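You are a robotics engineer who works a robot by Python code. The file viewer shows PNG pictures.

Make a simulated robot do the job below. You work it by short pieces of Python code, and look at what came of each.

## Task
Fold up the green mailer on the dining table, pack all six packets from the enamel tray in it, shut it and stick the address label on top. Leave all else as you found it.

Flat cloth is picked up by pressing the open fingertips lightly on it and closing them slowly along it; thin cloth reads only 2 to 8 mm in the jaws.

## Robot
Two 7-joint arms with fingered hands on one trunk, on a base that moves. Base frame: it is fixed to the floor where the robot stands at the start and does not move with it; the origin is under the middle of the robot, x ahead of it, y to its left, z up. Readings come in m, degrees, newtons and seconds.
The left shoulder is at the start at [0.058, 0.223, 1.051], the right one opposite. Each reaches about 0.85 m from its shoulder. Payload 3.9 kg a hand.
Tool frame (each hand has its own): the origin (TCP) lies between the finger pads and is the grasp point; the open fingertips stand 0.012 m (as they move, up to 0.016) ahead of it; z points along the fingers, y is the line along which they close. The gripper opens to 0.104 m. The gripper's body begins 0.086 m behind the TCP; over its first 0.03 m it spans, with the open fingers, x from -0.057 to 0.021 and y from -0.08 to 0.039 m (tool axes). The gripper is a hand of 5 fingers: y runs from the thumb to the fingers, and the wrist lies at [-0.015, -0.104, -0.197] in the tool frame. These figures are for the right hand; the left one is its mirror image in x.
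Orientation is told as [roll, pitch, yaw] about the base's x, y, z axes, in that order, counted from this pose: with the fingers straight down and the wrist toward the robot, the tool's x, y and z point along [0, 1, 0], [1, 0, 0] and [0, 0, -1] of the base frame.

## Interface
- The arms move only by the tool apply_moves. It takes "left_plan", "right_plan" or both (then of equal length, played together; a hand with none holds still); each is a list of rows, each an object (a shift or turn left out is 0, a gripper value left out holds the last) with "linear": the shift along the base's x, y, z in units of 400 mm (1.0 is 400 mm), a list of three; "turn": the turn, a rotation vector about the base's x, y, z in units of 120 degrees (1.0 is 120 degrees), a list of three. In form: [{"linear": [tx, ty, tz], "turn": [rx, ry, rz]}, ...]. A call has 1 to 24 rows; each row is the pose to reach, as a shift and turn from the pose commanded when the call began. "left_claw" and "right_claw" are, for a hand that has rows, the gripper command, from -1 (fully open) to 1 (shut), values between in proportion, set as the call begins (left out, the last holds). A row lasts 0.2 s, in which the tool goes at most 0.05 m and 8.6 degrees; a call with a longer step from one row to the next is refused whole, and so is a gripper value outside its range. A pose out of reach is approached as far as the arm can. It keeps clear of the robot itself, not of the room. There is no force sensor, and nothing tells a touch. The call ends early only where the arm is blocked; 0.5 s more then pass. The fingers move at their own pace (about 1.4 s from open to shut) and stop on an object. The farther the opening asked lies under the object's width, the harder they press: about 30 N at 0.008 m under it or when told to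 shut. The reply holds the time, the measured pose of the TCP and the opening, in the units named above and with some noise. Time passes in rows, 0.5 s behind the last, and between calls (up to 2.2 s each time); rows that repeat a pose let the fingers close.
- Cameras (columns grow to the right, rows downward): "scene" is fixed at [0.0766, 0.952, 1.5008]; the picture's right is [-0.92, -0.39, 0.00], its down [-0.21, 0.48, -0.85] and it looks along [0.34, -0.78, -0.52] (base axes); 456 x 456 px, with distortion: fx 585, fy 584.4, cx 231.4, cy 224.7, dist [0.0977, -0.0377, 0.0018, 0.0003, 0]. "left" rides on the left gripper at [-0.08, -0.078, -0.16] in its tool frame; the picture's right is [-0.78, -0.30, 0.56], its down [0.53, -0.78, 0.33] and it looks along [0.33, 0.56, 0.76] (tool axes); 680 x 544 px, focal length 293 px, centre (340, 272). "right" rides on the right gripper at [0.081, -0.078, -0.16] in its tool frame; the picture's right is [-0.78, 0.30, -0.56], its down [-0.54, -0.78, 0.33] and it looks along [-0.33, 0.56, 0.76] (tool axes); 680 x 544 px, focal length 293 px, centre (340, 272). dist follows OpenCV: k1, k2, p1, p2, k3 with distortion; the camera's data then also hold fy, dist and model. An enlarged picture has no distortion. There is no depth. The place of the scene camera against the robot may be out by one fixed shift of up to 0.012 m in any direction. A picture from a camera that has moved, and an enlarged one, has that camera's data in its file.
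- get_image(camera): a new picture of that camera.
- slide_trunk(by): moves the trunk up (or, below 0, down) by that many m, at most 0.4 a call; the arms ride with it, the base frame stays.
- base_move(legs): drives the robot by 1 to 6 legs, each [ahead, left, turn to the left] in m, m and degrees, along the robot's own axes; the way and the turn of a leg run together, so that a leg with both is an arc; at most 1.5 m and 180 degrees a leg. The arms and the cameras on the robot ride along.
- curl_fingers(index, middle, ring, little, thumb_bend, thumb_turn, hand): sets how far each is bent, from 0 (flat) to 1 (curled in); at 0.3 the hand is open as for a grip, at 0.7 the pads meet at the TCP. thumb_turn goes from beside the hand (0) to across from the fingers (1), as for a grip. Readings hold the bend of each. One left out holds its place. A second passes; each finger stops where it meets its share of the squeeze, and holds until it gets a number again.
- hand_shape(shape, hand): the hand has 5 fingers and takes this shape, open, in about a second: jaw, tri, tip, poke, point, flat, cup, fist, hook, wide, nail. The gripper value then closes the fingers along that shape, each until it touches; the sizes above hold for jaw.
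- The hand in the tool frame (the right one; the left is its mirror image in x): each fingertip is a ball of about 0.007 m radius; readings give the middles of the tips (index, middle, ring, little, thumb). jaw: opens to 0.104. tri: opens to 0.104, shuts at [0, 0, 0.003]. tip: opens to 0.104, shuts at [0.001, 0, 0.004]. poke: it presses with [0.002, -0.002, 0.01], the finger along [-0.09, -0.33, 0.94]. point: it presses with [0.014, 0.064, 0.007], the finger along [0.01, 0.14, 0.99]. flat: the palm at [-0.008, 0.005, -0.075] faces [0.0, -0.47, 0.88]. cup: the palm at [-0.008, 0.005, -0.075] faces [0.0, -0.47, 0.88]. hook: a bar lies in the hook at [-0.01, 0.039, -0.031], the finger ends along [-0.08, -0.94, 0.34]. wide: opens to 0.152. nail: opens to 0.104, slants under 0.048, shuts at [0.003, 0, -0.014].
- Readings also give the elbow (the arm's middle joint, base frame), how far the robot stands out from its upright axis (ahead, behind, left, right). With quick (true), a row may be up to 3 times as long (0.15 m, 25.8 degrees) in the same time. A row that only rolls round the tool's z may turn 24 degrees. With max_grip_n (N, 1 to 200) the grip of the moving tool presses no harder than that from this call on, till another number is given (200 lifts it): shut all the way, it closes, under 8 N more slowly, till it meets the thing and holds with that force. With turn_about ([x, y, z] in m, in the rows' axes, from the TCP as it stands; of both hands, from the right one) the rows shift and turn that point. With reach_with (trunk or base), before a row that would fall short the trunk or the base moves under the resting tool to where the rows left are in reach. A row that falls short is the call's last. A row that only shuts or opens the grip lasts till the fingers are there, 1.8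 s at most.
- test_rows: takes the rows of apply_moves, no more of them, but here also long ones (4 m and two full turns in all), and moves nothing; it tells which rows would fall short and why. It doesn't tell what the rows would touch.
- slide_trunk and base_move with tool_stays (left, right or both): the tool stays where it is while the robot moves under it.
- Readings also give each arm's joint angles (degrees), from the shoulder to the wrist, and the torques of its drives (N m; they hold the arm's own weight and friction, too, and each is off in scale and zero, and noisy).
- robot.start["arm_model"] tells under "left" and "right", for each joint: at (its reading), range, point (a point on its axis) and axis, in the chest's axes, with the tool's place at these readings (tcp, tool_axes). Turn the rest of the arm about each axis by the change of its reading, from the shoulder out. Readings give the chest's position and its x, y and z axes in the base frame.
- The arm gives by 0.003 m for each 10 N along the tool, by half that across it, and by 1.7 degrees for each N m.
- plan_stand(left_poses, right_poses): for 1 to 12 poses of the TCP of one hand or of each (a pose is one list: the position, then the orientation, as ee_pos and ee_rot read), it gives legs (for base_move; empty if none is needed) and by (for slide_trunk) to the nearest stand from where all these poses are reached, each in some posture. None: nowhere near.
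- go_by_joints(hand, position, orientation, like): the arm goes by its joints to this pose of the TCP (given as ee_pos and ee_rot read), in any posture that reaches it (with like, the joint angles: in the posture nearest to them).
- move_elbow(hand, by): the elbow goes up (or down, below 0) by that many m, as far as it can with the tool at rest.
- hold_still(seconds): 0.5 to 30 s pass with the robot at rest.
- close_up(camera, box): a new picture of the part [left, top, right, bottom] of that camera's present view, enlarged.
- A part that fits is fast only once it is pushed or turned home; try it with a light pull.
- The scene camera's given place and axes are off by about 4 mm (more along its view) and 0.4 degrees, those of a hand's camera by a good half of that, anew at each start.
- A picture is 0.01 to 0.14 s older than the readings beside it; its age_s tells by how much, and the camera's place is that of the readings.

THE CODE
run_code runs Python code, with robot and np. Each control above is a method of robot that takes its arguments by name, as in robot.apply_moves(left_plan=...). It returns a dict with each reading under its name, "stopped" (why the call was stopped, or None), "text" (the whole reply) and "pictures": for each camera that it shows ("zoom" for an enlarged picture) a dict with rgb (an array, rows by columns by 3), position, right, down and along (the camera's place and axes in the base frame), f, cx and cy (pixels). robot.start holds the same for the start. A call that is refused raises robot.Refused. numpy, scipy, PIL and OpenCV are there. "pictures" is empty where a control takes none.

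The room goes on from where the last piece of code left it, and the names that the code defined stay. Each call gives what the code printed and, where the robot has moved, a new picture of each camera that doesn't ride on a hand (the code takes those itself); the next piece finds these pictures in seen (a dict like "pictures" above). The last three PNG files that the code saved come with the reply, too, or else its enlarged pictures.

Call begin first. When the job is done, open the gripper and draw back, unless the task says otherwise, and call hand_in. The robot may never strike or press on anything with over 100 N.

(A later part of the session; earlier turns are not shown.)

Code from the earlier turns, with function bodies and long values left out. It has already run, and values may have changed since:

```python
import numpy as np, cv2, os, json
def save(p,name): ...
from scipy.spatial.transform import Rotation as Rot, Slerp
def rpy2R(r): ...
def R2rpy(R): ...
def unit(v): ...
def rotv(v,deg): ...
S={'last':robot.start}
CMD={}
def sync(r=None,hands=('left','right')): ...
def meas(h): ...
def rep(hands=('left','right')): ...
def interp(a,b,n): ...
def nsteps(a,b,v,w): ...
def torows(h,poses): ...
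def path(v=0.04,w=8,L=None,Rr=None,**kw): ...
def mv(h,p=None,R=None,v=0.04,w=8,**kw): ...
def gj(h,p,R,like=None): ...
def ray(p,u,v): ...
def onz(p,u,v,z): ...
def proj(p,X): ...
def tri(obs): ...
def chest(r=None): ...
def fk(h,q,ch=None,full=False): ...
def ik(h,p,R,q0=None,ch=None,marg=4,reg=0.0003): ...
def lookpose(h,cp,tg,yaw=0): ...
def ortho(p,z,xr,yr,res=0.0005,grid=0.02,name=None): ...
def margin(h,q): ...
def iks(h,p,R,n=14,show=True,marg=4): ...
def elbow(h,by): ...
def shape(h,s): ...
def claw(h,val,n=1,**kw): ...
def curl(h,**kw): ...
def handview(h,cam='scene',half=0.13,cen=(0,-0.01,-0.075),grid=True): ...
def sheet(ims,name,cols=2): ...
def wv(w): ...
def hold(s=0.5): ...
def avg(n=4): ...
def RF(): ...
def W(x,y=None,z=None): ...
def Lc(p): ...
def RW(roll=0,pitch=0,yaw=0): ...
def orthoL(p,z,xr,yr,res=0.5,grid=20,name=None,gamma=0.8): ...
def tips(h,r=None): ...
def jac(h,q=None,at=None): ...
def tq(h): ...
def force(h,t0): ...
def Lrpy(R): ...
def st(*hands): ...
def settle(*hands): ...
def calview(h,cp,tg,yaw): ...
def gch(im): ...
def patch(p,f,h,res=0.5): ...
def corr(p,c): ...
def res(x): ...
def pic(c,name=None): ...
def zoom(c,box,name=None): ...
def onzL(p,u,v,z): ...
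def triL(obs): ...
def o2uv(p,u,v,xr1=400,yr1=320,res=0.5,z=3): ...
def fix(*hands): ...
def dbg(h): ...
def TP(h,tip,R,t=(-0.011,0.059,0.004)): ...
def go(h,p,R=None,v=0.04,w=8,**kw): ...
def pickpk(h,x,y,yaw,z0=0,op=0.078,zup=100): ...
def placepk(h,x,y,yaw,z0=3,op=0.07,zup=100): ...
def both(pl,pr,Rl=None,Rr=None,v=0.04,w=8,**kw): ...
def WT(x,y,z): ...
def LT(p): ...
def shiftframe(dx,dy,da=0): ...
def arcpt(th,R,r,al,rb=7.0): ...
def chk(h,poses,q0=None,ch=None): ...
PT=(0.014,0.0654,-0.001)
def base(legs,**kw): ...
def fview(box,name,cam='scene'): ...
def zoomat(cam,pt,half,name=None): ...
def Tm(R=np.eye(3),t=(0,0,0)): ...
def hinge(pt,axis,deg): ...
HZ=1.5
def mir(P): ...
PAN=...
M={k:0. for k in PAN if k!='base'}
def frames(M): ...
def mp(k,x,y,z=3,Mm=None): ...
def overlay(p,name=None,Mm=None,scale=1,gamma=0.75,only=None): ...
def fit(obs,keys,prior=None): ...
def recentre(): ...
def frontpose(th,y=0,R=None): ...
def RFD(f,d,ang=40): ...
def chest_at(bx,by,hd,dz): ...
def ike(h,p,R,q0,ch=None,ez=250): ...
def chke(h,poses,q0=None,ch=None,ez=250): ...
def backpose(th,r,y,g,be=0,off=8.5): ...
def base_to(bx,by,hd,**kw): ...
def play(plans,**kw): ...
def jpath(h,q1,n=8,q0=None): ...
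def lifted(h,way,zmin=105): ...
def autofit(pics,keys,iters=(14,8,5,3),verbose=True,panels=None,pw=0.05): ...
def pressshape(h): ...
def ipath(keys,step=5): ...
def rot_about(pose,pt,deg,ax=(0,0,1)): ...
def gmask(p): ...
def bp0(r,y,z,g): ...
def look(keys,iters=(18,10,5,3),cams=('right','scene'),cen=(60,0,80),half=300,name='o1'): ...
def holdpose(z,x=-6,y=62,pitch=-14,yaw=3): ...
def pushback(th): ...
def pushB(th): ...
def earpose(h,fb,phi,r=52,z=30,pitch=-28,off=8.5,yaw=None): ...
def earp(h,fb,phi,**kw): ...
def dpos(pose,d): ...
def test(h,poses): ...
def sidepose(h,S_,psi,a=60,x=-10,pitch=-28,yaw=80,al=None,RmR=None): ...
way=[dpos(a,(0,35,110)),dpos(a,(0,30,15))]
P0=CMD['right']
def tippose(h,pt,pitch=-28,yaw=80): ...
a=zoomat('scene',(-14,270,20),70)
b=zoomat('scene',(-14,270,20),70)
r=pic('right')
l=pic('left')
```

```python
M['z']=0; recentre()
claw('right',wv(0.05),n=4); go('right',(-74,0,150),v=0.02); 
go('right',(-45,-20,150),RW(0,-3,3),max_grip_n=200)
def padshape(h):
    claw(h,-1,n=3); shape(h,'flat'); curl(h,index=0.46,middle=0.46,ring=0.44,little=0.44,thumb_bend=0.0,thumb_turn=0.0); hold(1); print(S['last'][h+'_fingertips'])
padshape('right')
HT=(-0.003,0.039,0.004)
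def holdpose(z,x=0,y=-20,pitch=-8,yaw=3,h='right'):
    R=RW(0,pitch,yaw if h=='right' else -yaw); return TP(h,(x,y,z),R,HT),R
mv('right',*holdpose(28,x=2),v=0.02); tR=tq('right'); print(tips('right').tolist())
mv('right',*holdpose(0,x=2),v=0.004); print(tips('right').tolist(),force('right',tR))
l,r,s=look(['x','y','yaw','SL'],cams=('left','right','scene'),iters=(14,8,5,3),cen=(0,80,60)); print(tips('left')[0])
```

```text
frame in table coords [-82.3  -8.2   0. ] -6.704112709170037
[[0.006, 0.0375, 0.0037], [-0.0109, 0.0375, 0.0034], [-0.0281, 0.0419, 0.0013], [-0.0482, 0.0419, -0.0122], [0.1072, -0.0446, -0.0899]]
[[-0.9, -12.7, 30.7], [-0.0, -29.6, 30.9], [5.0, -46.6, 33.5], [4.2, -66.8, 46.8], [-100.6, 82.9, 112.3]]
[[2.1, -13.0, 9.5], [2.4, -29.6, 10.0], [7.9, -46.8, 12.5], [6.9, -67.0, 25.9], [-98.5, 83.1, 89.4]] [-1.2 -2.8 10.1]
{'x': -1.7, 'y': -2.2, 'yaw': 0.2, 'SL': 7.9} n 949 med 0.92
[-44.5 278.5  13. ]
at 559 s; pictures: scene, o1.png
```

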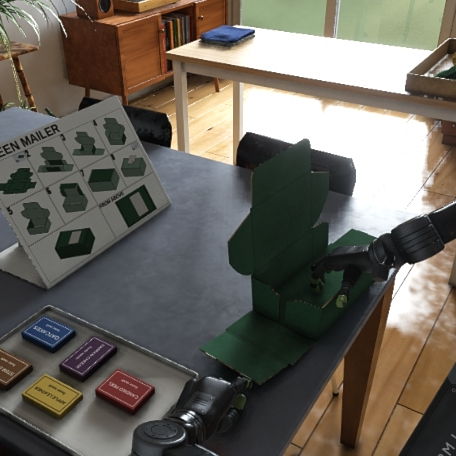

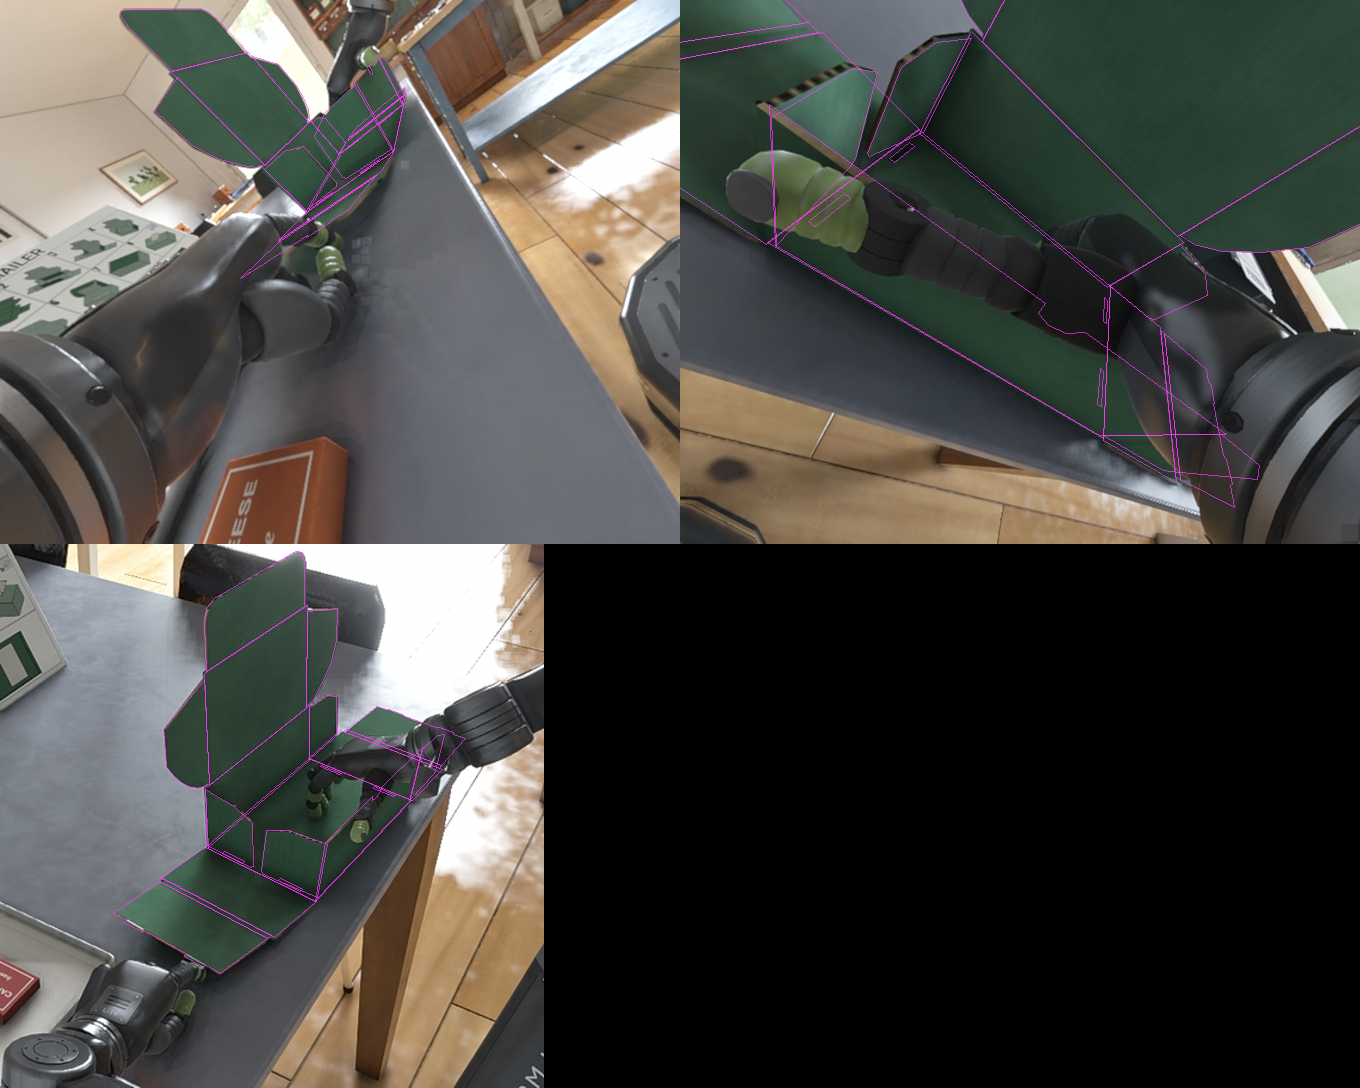

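```python
recentre()
def sidetip(S_,psi,L=20,al=54,end=78.5):
    def dv(t): t=np.radians(t); return np.array([np.cos(t),np.sin(t)])
    H=np.array([112.5,1.5])+82*dv(S_)+7*dv(S_+psi/2); th=S_+psi; n=dv(th-90)
    if th<al: return H+end*dv(th)+1.5*n-L*dv(al)-7.5*dv(al+90)
    return H+(end-L)*dv(th)+8.5*n
def sp(h,S_,psi,x=-8,L=20,end=78.5,pitch=-28,yaw=80):
    s,z=sidetip(S_,psi,L,82+pitch,end); return tippose(h,(x,s*(1 if h=='left' else -1),z),pitch,yaw)
print(tips('left')[0],sidetip(8,0,9,end=82.5))
e0=meas('left')[0]-CMD['left'][0]; CMD['left']=meas('left')
path(v=0.008,L=[sp('left',*k,x=-42,L=11,end=82.5) for k in ipath([(8,0),(15,3),(34,14)],4)]); print(tips('left')[0])
M.update(SL=34,TL=7,IL=7)
l,r,s=look(['SL','TL','IL'],cams=('left','right','scene'),iters=(14,8,5,3),cen=(0,80,60),name='o2')
path(v=0.012,L=[sp('left',*k,x=-42,L=11,end=82.5) for k in ipath([(34,14),(15,3),(9,0)],4)])
M.update(SL=18,TL=3,IL=3)
l,r,s=look(['SL','TL','IL'],cams=('left','right','scene'),iters=(14,8,5,3),cen=(0,80,60)); print(mp('IL',0,280,0))
```

```text
frame in table coords [-84.2 -10.2   0. ] -6.477172377950538
[-41.7 280.9  13. ] [283.3173  12.1932]
[-41.1 241.   97.2]
{'SL': 34.0, 'TL': 46.7, 'IL': -34.2} n 995 med 1.07
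{'SL': 10.9, 'TL': 6.9, 'IL': -4.0} n 1052 med 0.9
[  0.     276.289   36.3541]
at 566 s; pictures: scene, o2.png, o1.png
```

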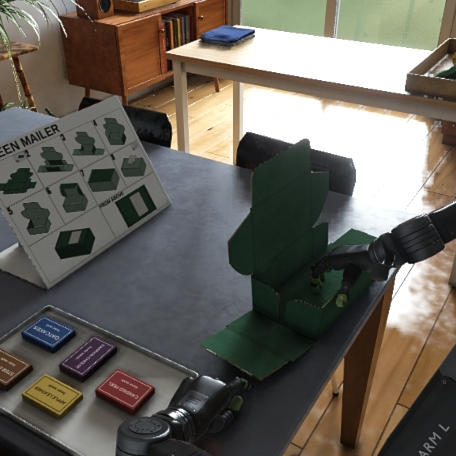

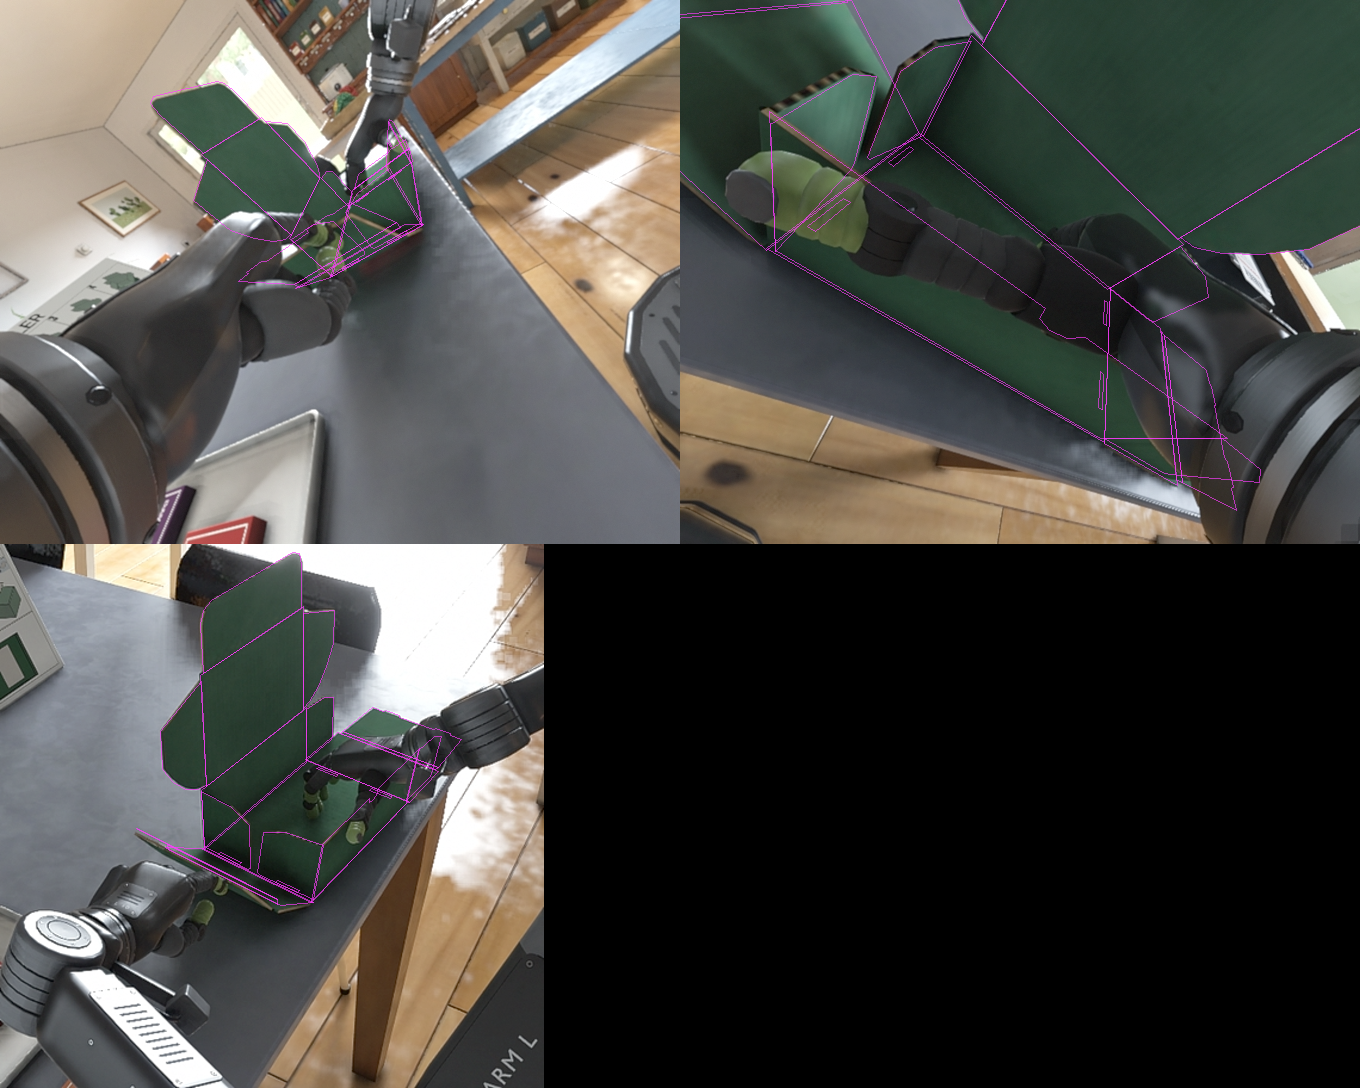

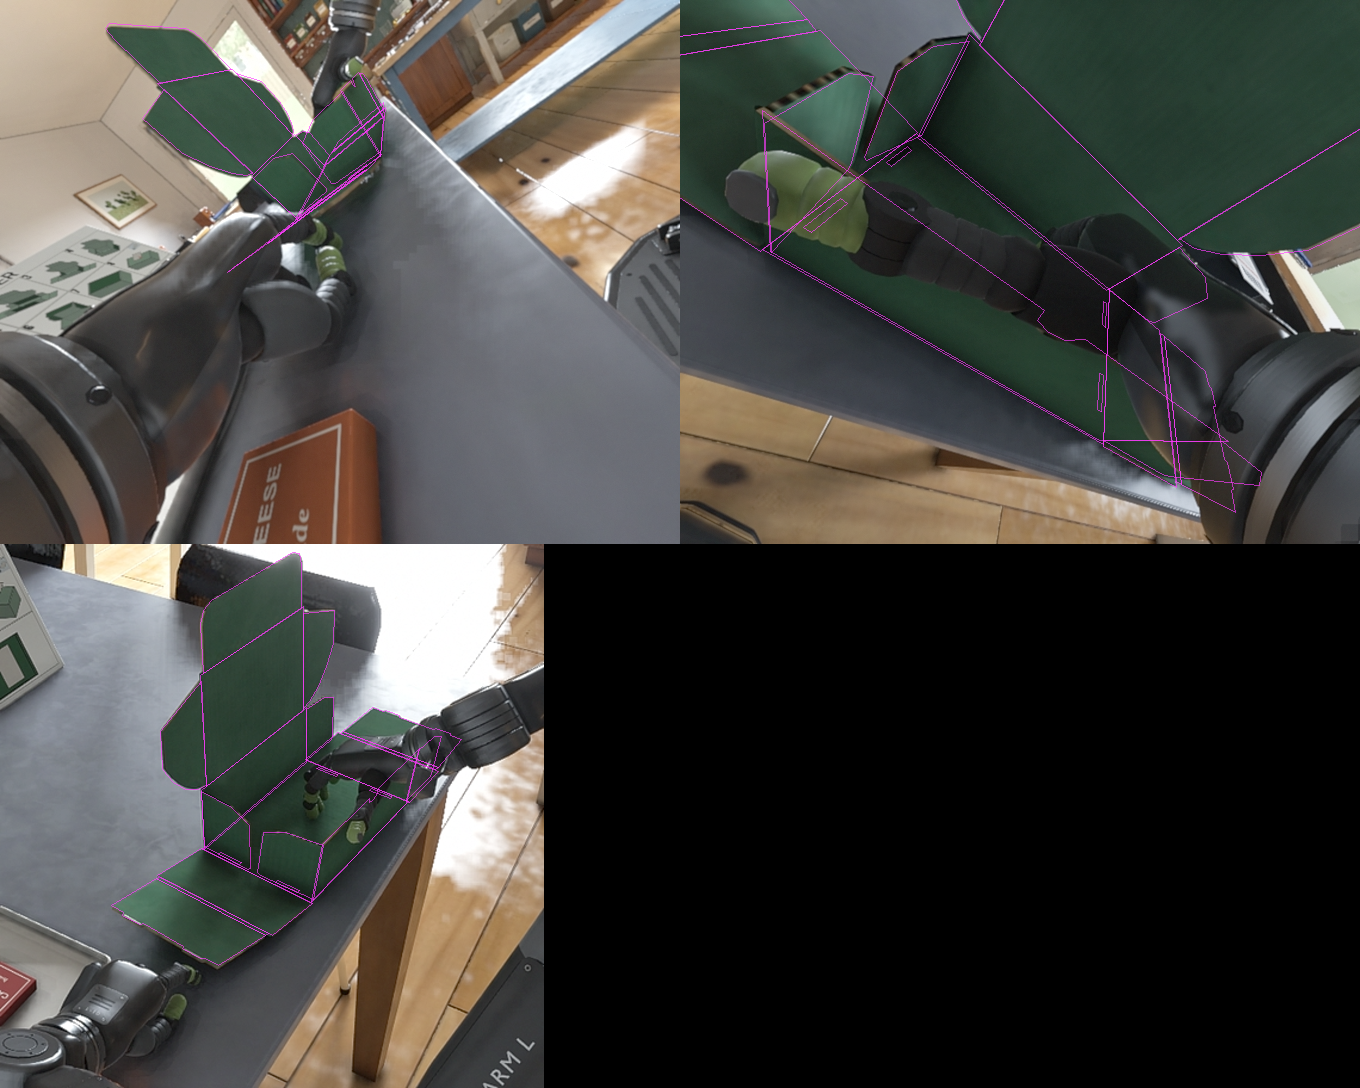

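```python
def frames(M):
    M=dict(M)
    for sd in 'LR':
        M['T'+sd]=M['psi'+sd]/2+M.get('dT'+sd,0); M['I'+sd]=M['psi'+sd]/2-M.get('dT'+sd,0)
    T={'base':Tm(Rot.from_euler('xyz',[M['roll'],M['pitch'],M['yaw']],degrees=True).as_matrix(),(M['x'],M['y'],M['z']))}
    for k,(par,pt,ax,_) in PAN.items():
        if par: T[k]=T[par]@hinge((pt[0],pt[1],HZ),ax,M[k])
    return T
M.update(psiL=3.,psiR=0.,dTL=0.,dTR=0.)
path(v=0.008,L=[tippose('left',(-8,282,11)),tippose('left',(-8,269,11))]); print(tips('left')[0])
path(v=0.01,L=[sp('left',*k,L=23) for k in ipath([(11,3),(34,13),(60,20),(90,30)],5)]); print(tips('left')[0],force('right',tR))
M.update(SL=87,psiL=32)
l,r,s=look(['SL','psiL','x','y','yaw'],cams=('left','right','scene'),iters=(14,8,5,3),cen=(0,60,80),half=230)
```

```text
[ -6.2 270.    8.7]
[ -4.2  90.3 140.6] [-1.  -3.6 10.8]
{'SL': 93.6, 'psiL': 37.4, 'x': -1.1, 'y': -0.6, 'yaw': -0.4} n 741 med 0.99
at 576 s; pictures: scene, o1.png
```

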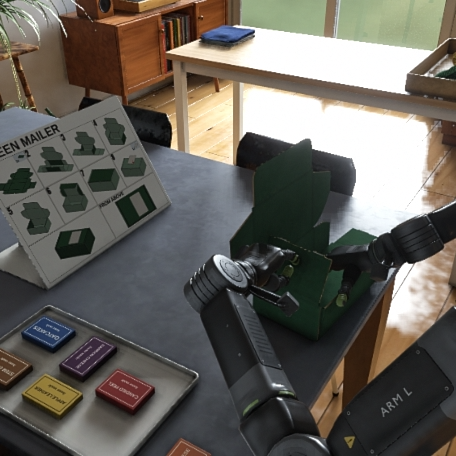

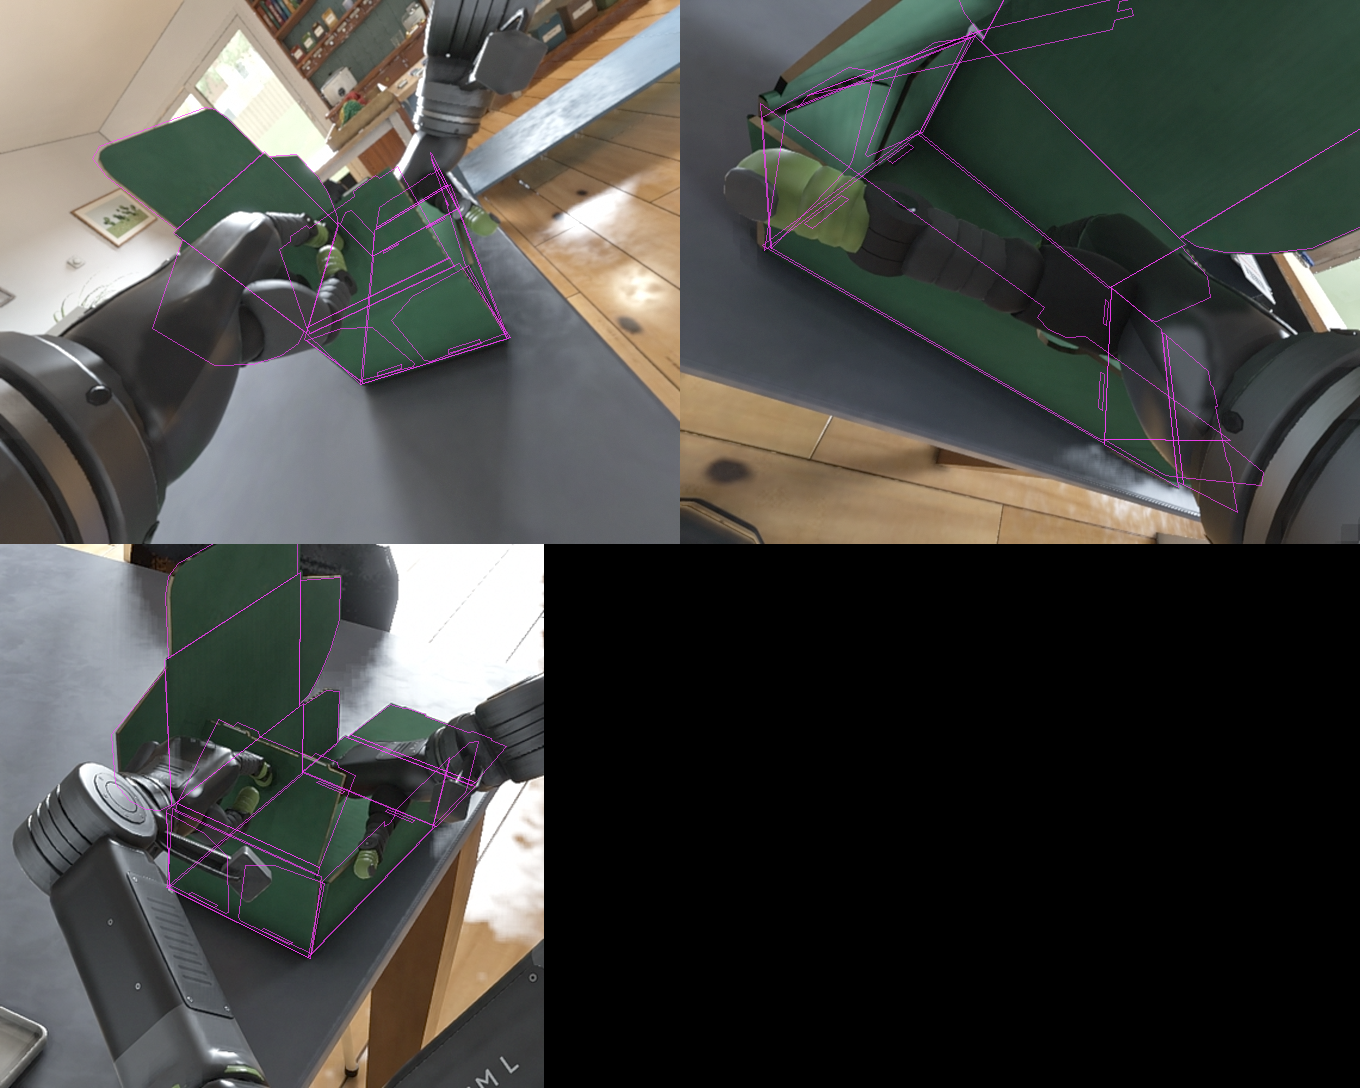

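```python
M.update(SL=90,F=82,eFL=90,eBL=90)
path(v=0.008,L=[sp('left',90,p,L=23,pitch=np.interp(p,[30,100],[-28,-15])) for p in range(38,103,8)]); print(tips('left')[0],force('right',tR))
M.update(psiL=98)
l,r,s=look([],cams=('left','right','scene'),cen=(0,60,80),half=160)
```

```text
[-5.9 50.2 82. ] [-0.   2.2  9.1]
at 578 s; pictures: scene, o1.png
```

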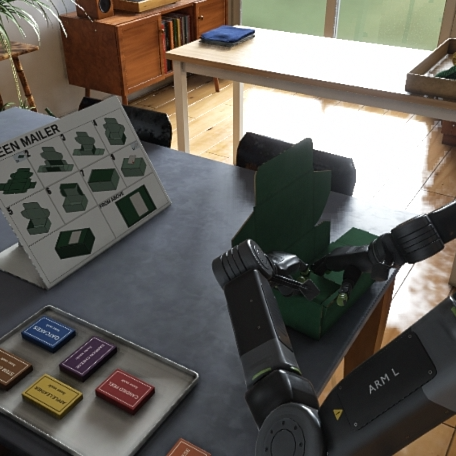

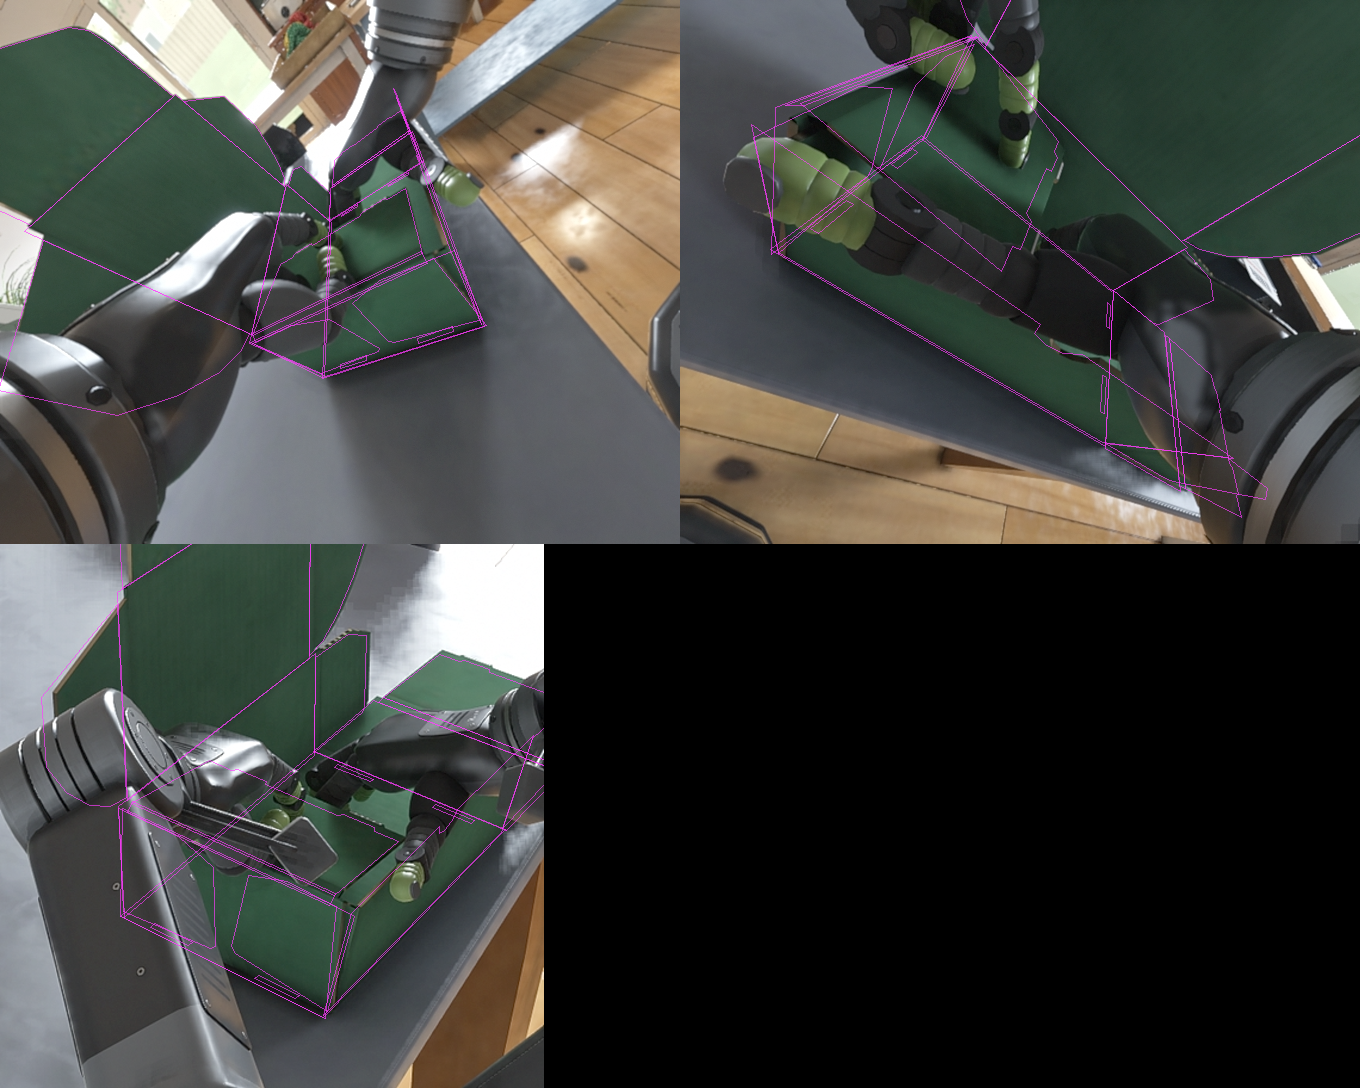

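```python
a=zoomat('left',(-60,105,70),50); b=zoomat('scene',(-60,105,60),60); c=zoomat('right',(-50,100,75),45); d=zoomat('right',(60,100,75),45)
sheet([a['rgb'],b['rgb'],(255*(c['rgb']/255)**0.6).astype(np.uint8),(255*(d['rgb']/255)**0.6).astype(np.uint8)],'o1')
```

```text
at 578 s; pictures: o1.png
```

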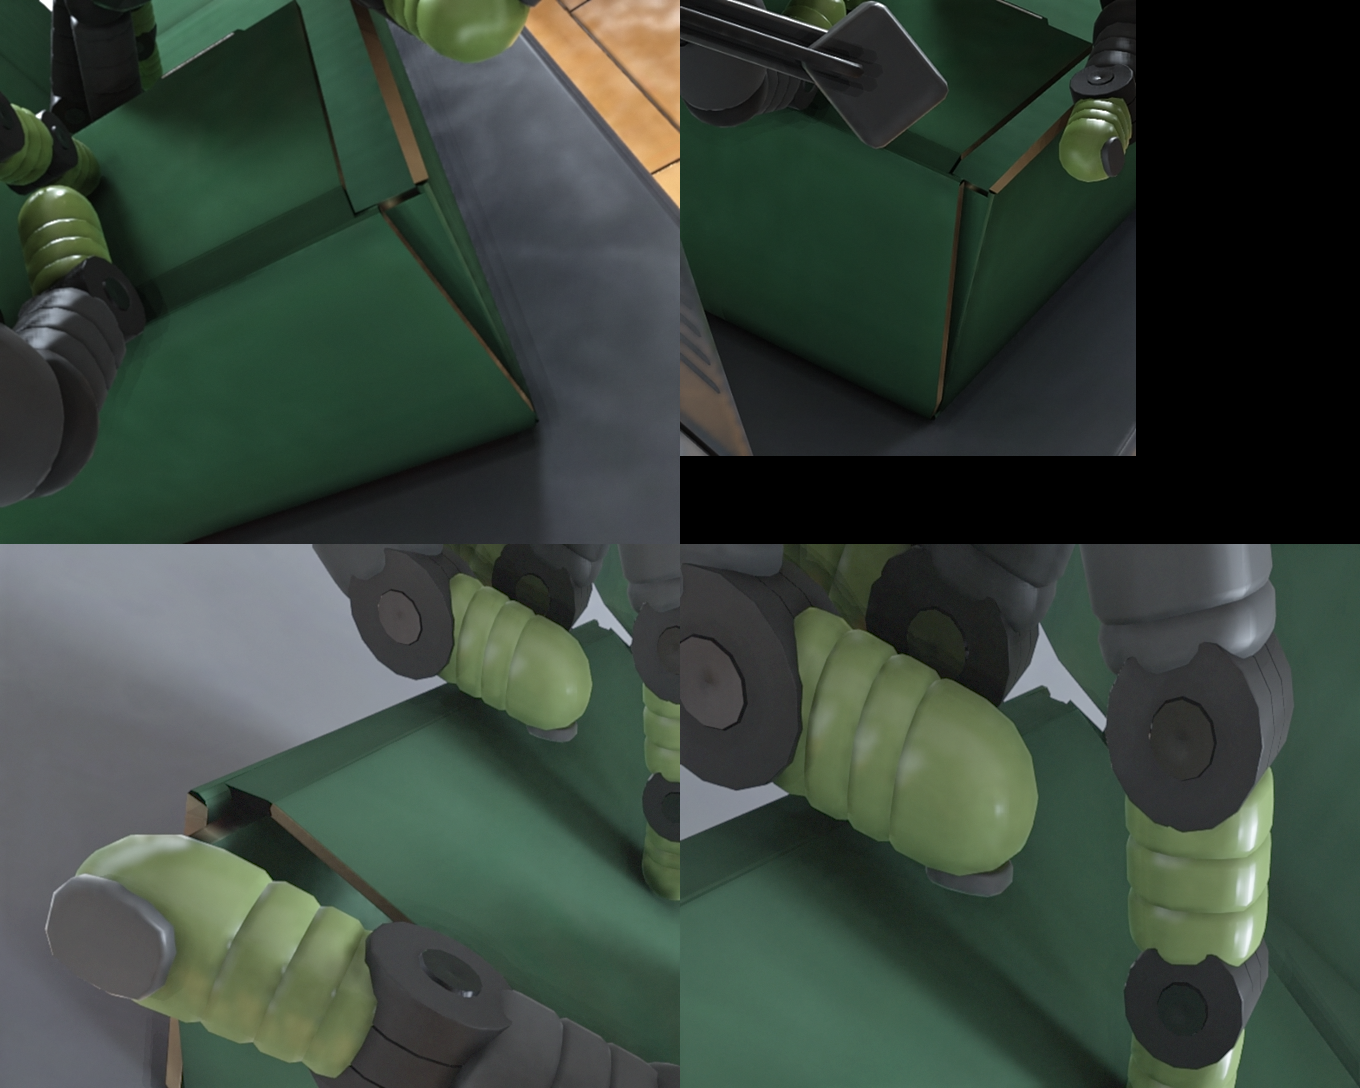

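```python
path(v=0.015,L=[sp('left',*k,L=23,pitch=-20) for k in [(90,90),(90,70),(85,55),(75,45),(62,38),(50,32),(40,25)]])
mv('left',*dpos(CMD['left'],(0,25,35))); shape('left','jaw'); claw('left',-1,n=4)
JT=(-0.004,0.059,0.0035)
def jawtip(h,pt,pitch=-18,yaw=90,half=0.059):
    R=RW(0,pitch,(-1 if h=='left' else 1)*yaw); return TP(h,pt,R,(0,half,0.0035)),R
mv('left',*jawtip('left',(-8,215,135))); st('left'); print(tips('left').tolist())
M.update(SL=58,psiL=45,eFL=84,eBL=84)
l,r,s=look(['SL','psiL','x','y','yaw'],cams=('left','right','scene'),iters=(18,10,5,3),cen=(0,60,80),half=230)
```

```text
L tcp [ -8.1 271.  119.6] rpy [  0.4 -18.2 -89.7] err [-0.1 -1.2 -0.5] w 0.0958 bend [0.3, 0.3, 0.3, 0.31, 0.34, 0.97] q [ 24  48 -19  92 102 -78 -69]
[[-13.6, 213.9, 135.9], [2.7, 214.5, 135.4], [19.3, 213.9, 138.8], [35.2, 223.2, 155.8], [-7.8, 327.1, 98.4]]
{'SL': 64.2, 'psiL': 26.0, 'x': -0.9, 'y': -5.5, 'yaw': 0.4} n 685 med 1.14
at 587 s; pictures: scene, o1.png
```

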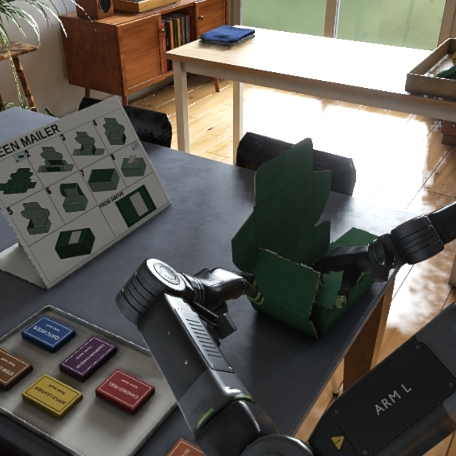

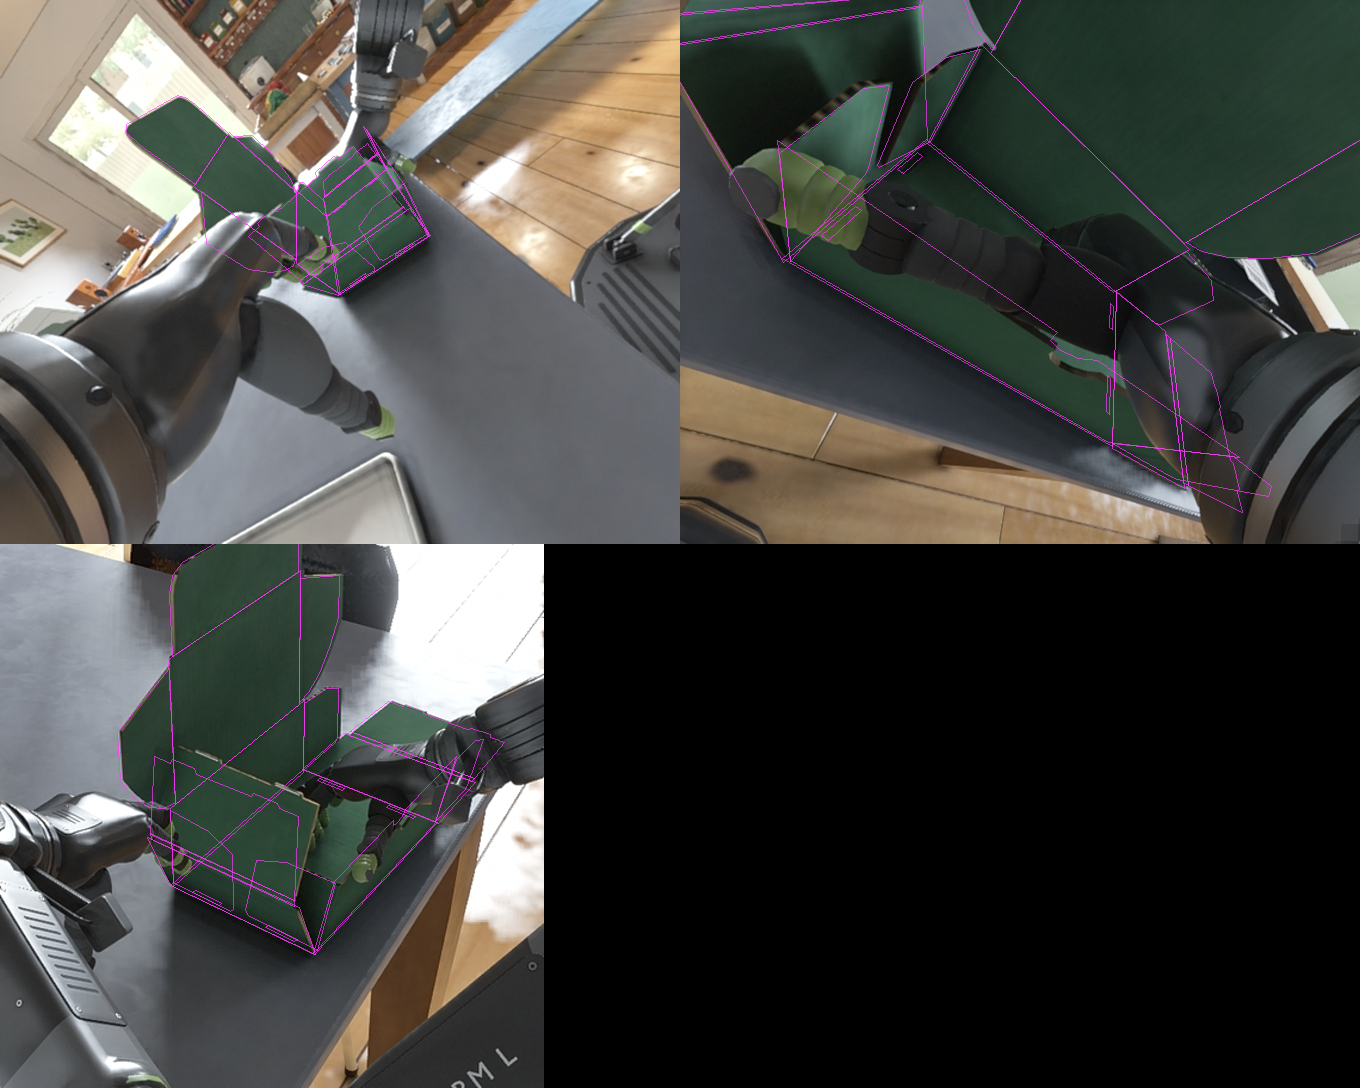

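```python
recentre()
def jp(h,S_,psi,pitch=-18,x=-8,L=24,half=0.059):
    s,z=sidetip(S_,psi,L,0); return jawtip(h,(x,s*(1 if h=='left' else -1),z),pitch,half=half)
path(v=0.01,L=[jp('left',*k) for k in [(55,42),(63,48),(72,53),(82,58),(89,63),(89,75),(89,88),(89,100)]]); print(tips('left')[[0,1,2,4]].tolist())
def squeeze(h,psi,pitch,yt=124.5,L=24,x=-8,w=None,**kw):
    s,z=sidetip(89.5,psi,L,0); wc=(yt-s)/np.cos(np.radians(pitch)) if w is None else w+14
    play({h:[jp(h,89.5,psi,pitch,x,L,half=wc/2000)]},**{h+'_claw':wv((wc-14)/1000)},**kw)
    t=tips(h); print(psi,'w',round(wc-14),S['last'][h+'_width'],'index',t[0],'mid',t[1],'thumb',t[4])
for w in [94,84,74]: squeeze('left',100,-18,w=w)
squeeze('left',100,-18)
M.update(SL=89,psiL=100,eFL=90,eBL=90)
l,r,s=look([],cams=('left','right','scene'),cen=(0,60,80),half=160)
```

```text
frame in table coords [-85.7 -15.5   0. ] -6.036647832157797
[[-11.4, 53.4, 88.9], [5.0, 51.9, 87.2], [21.5, 53.1, 91.8], [-5.4, 168.1, 51.7]]
100 w 94 0.0931 index [-10.9  51.9  86.6] mid [ 5.5 51.2 86.9] thumb [ -4.9 154.5  54.3]
100 w 84 0.0555 index [-13.6  59.4  83.3] mid [ 3.7 57.6 86.8] thumb [ -8.2 122.1  64.7]
100 w 74 0.0743 index [-14.2  49.9  86.6] mid [ 2.5 51.  86.1] thumb [ -7.4 134.9  59.2]
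100 w 61 0.0649 index [-12.8  51.7  87.2] mid [ 4.4 50.6 87.3] thumb [ -6.8 126.6  63.1]
at 598 s; pictures: scene, o1.png
```

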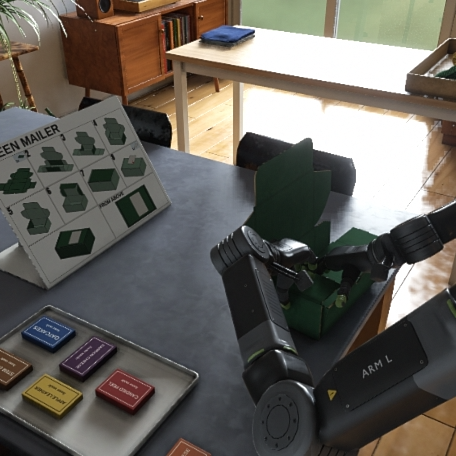

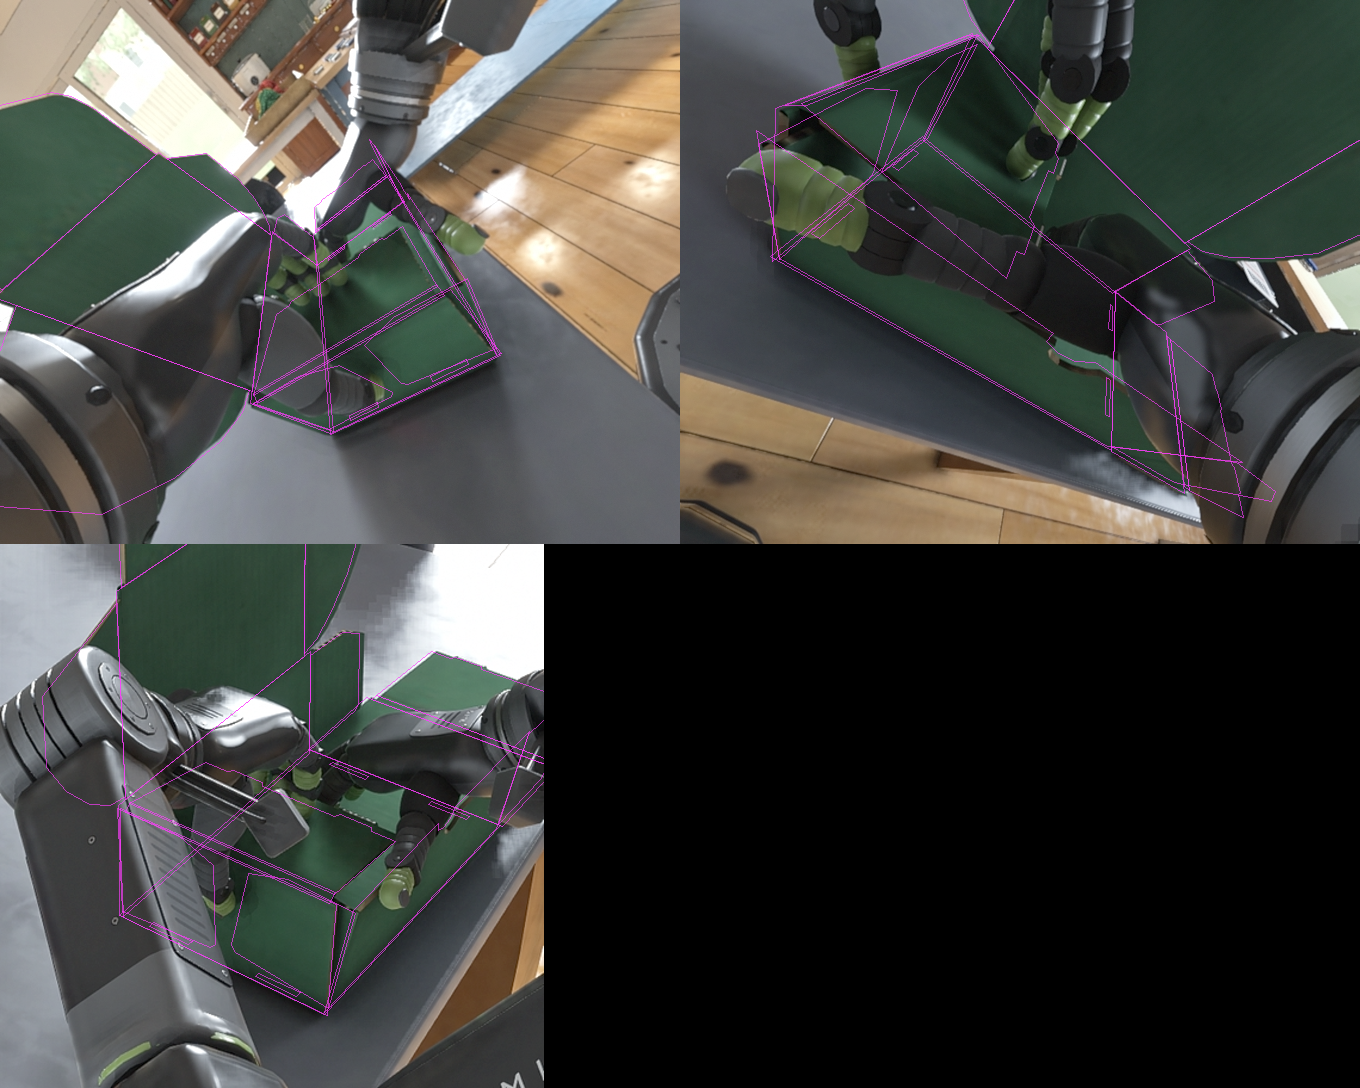

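```python
for psi,p in [(110,-16),(120,-14),(130,-12),(140,-9),(150,-6)]: squeeze('left',psi,p,yt=123.5)
print(force('right',tR)); M.update(psiL=148)
l,r,s=look([],cams=('left','right','scene'),cen=(0,60,80),half=160)
```

```text
110 w 59 0.0598 index [-11.5  50.6  78.1] mid [ 5.4 51.3 78.7] thumb [ -6.1 124.9  58.2]
120 w 56 0.0531 index [-13.2  54.3  67.3] mid [ 4.2 53.9 68.6] thumb [ -7.5 120.2  52.1]
130 w 51 0.0507 index [-11.6  58.   58.8] mid [ 5.7 56.8 59.8] thumb [ -6.  121.6  45.8]
140 w 45 0.0458 index [-12.2  61.7  50.5] mid [ 4.7 61.9 51. ] thumb [ -6.  120.3  42.5]
150 w 38 0.0395 index [-12.6  67.8  44.2] mid [ 4.4 66.9 44.6] thumb [ -6.8 119.2  40.5]
[ 1.   3.2 10.4]
at 601 s; pictures: scene, o1.png
```

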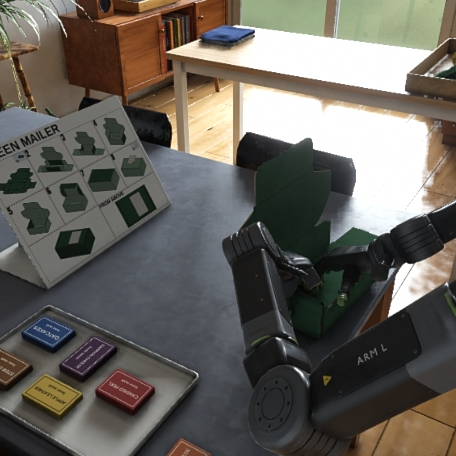

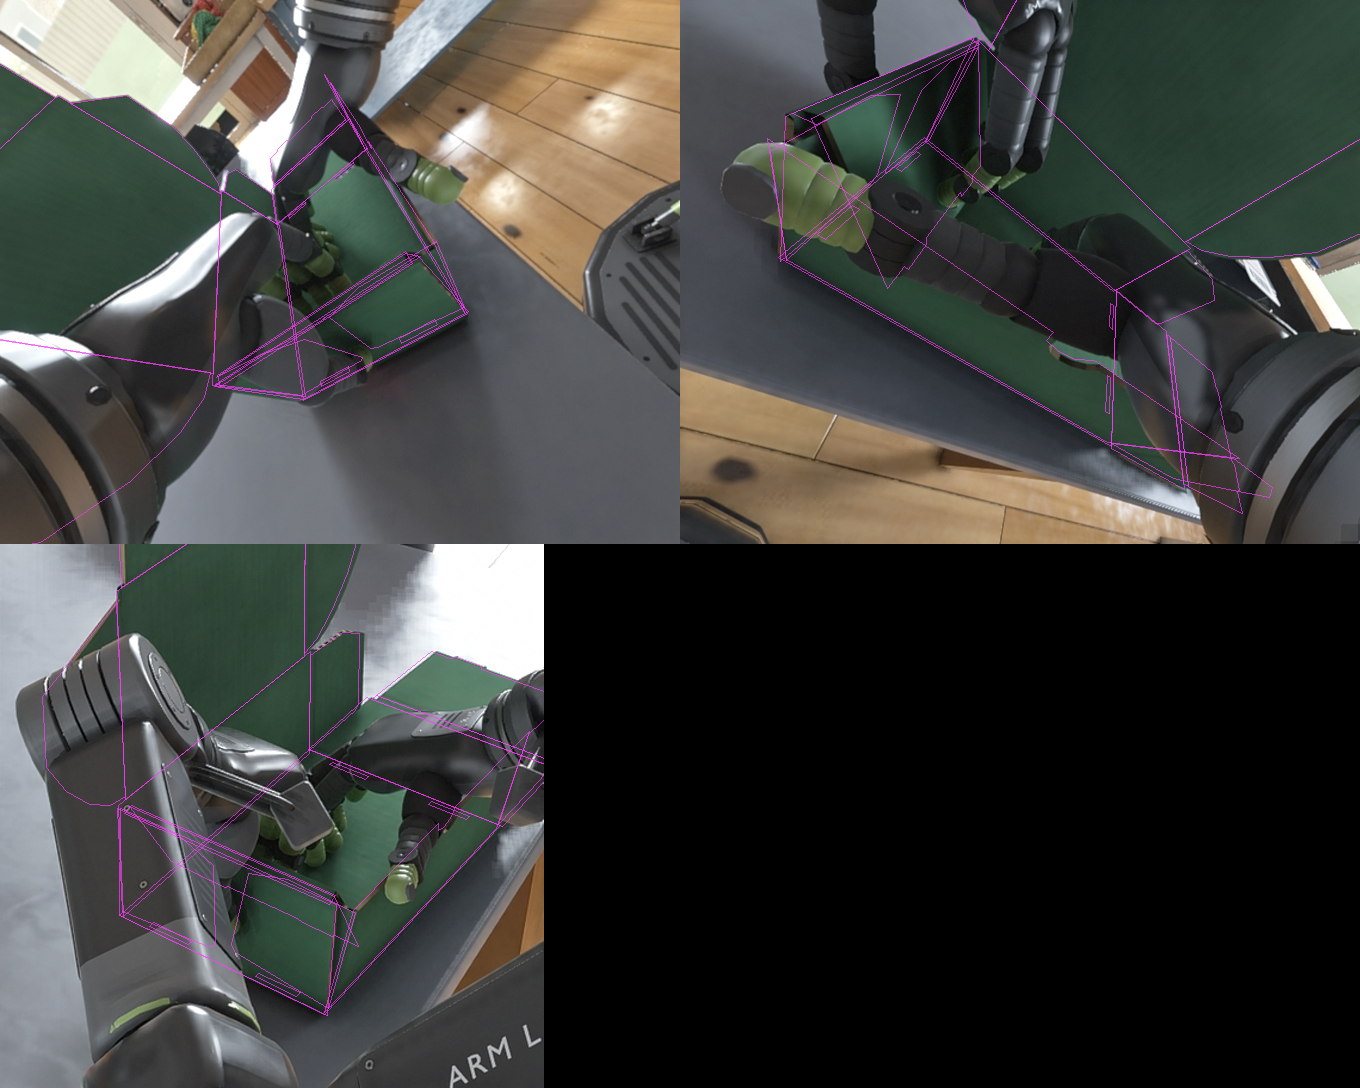

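```python
for psi,p in [(158,-4),(165,-2),(171,0),(176,0),(180,0)]: squeeze('left',psi,p,yt=125,L=23)
print(force('right',tR)); M.update(psiL=178)
a=zoomat('right',(37,105,10),40)
claw('left',1,n=3); st('left'); print(tips('left').tolist())
b=zoomat('right',(37,105,10),40)
l,r,s=look([],cams=('left','right','scene'),cen=(0,60,80),half=160)
g=lambda p:(255*(p['rgb']/255)**0.55).astype(np.uint8)
sheet([g(a),g(b)],'o2')
```

```text
158 w 34 0.0356 index [-12.4  71.7  39.6] mid [ 4.7 72.1 39. ] thumb [ -6.3 120.1  38.4]
165 w 28 0.0351 index [-11.7  74.8  35.9] mid [ 4.6 74.2 37.6] thumb [ -6.7 118.4  35.9]
171 w 22 0.0314 index [-13.   77.5  37. ] mid [ 3.9 77.8 37.9] thumb [ -5.1 118.6  38. ]
176 w 18 0.0309 index [-14.   79.3  35.4] mid [ 2.9 79.5 36.2] thumb [ -6.9 118.7  38. ]
180 w 14 0.0301 index [-12.4  79.8  34.5] mid [ 3.8 79.5 35.2] thumb [ -7.1 117.3  36.1]
[1.7 0.6 8.7]
L tcp [ -6.  106.1  37.8] rpy [  0.5  -1.  -90.5] err [ 2.  -5.   6.2] w 0.0286 bend [0.58, 0.58, 0.59, 0.6, 0.61, 1.0] q [ 37  27 -44  90  69 -71 -46]
[[-12.4, 82.5, 34.7], [3.8, 82.2, 35.3], [20.2, 83.8, 38.2], [36.8, 82.4, 50.6], [-6.0, 120.2, 36.8]]
at 606 s; pictures: scene, o1.png, o2.png
```

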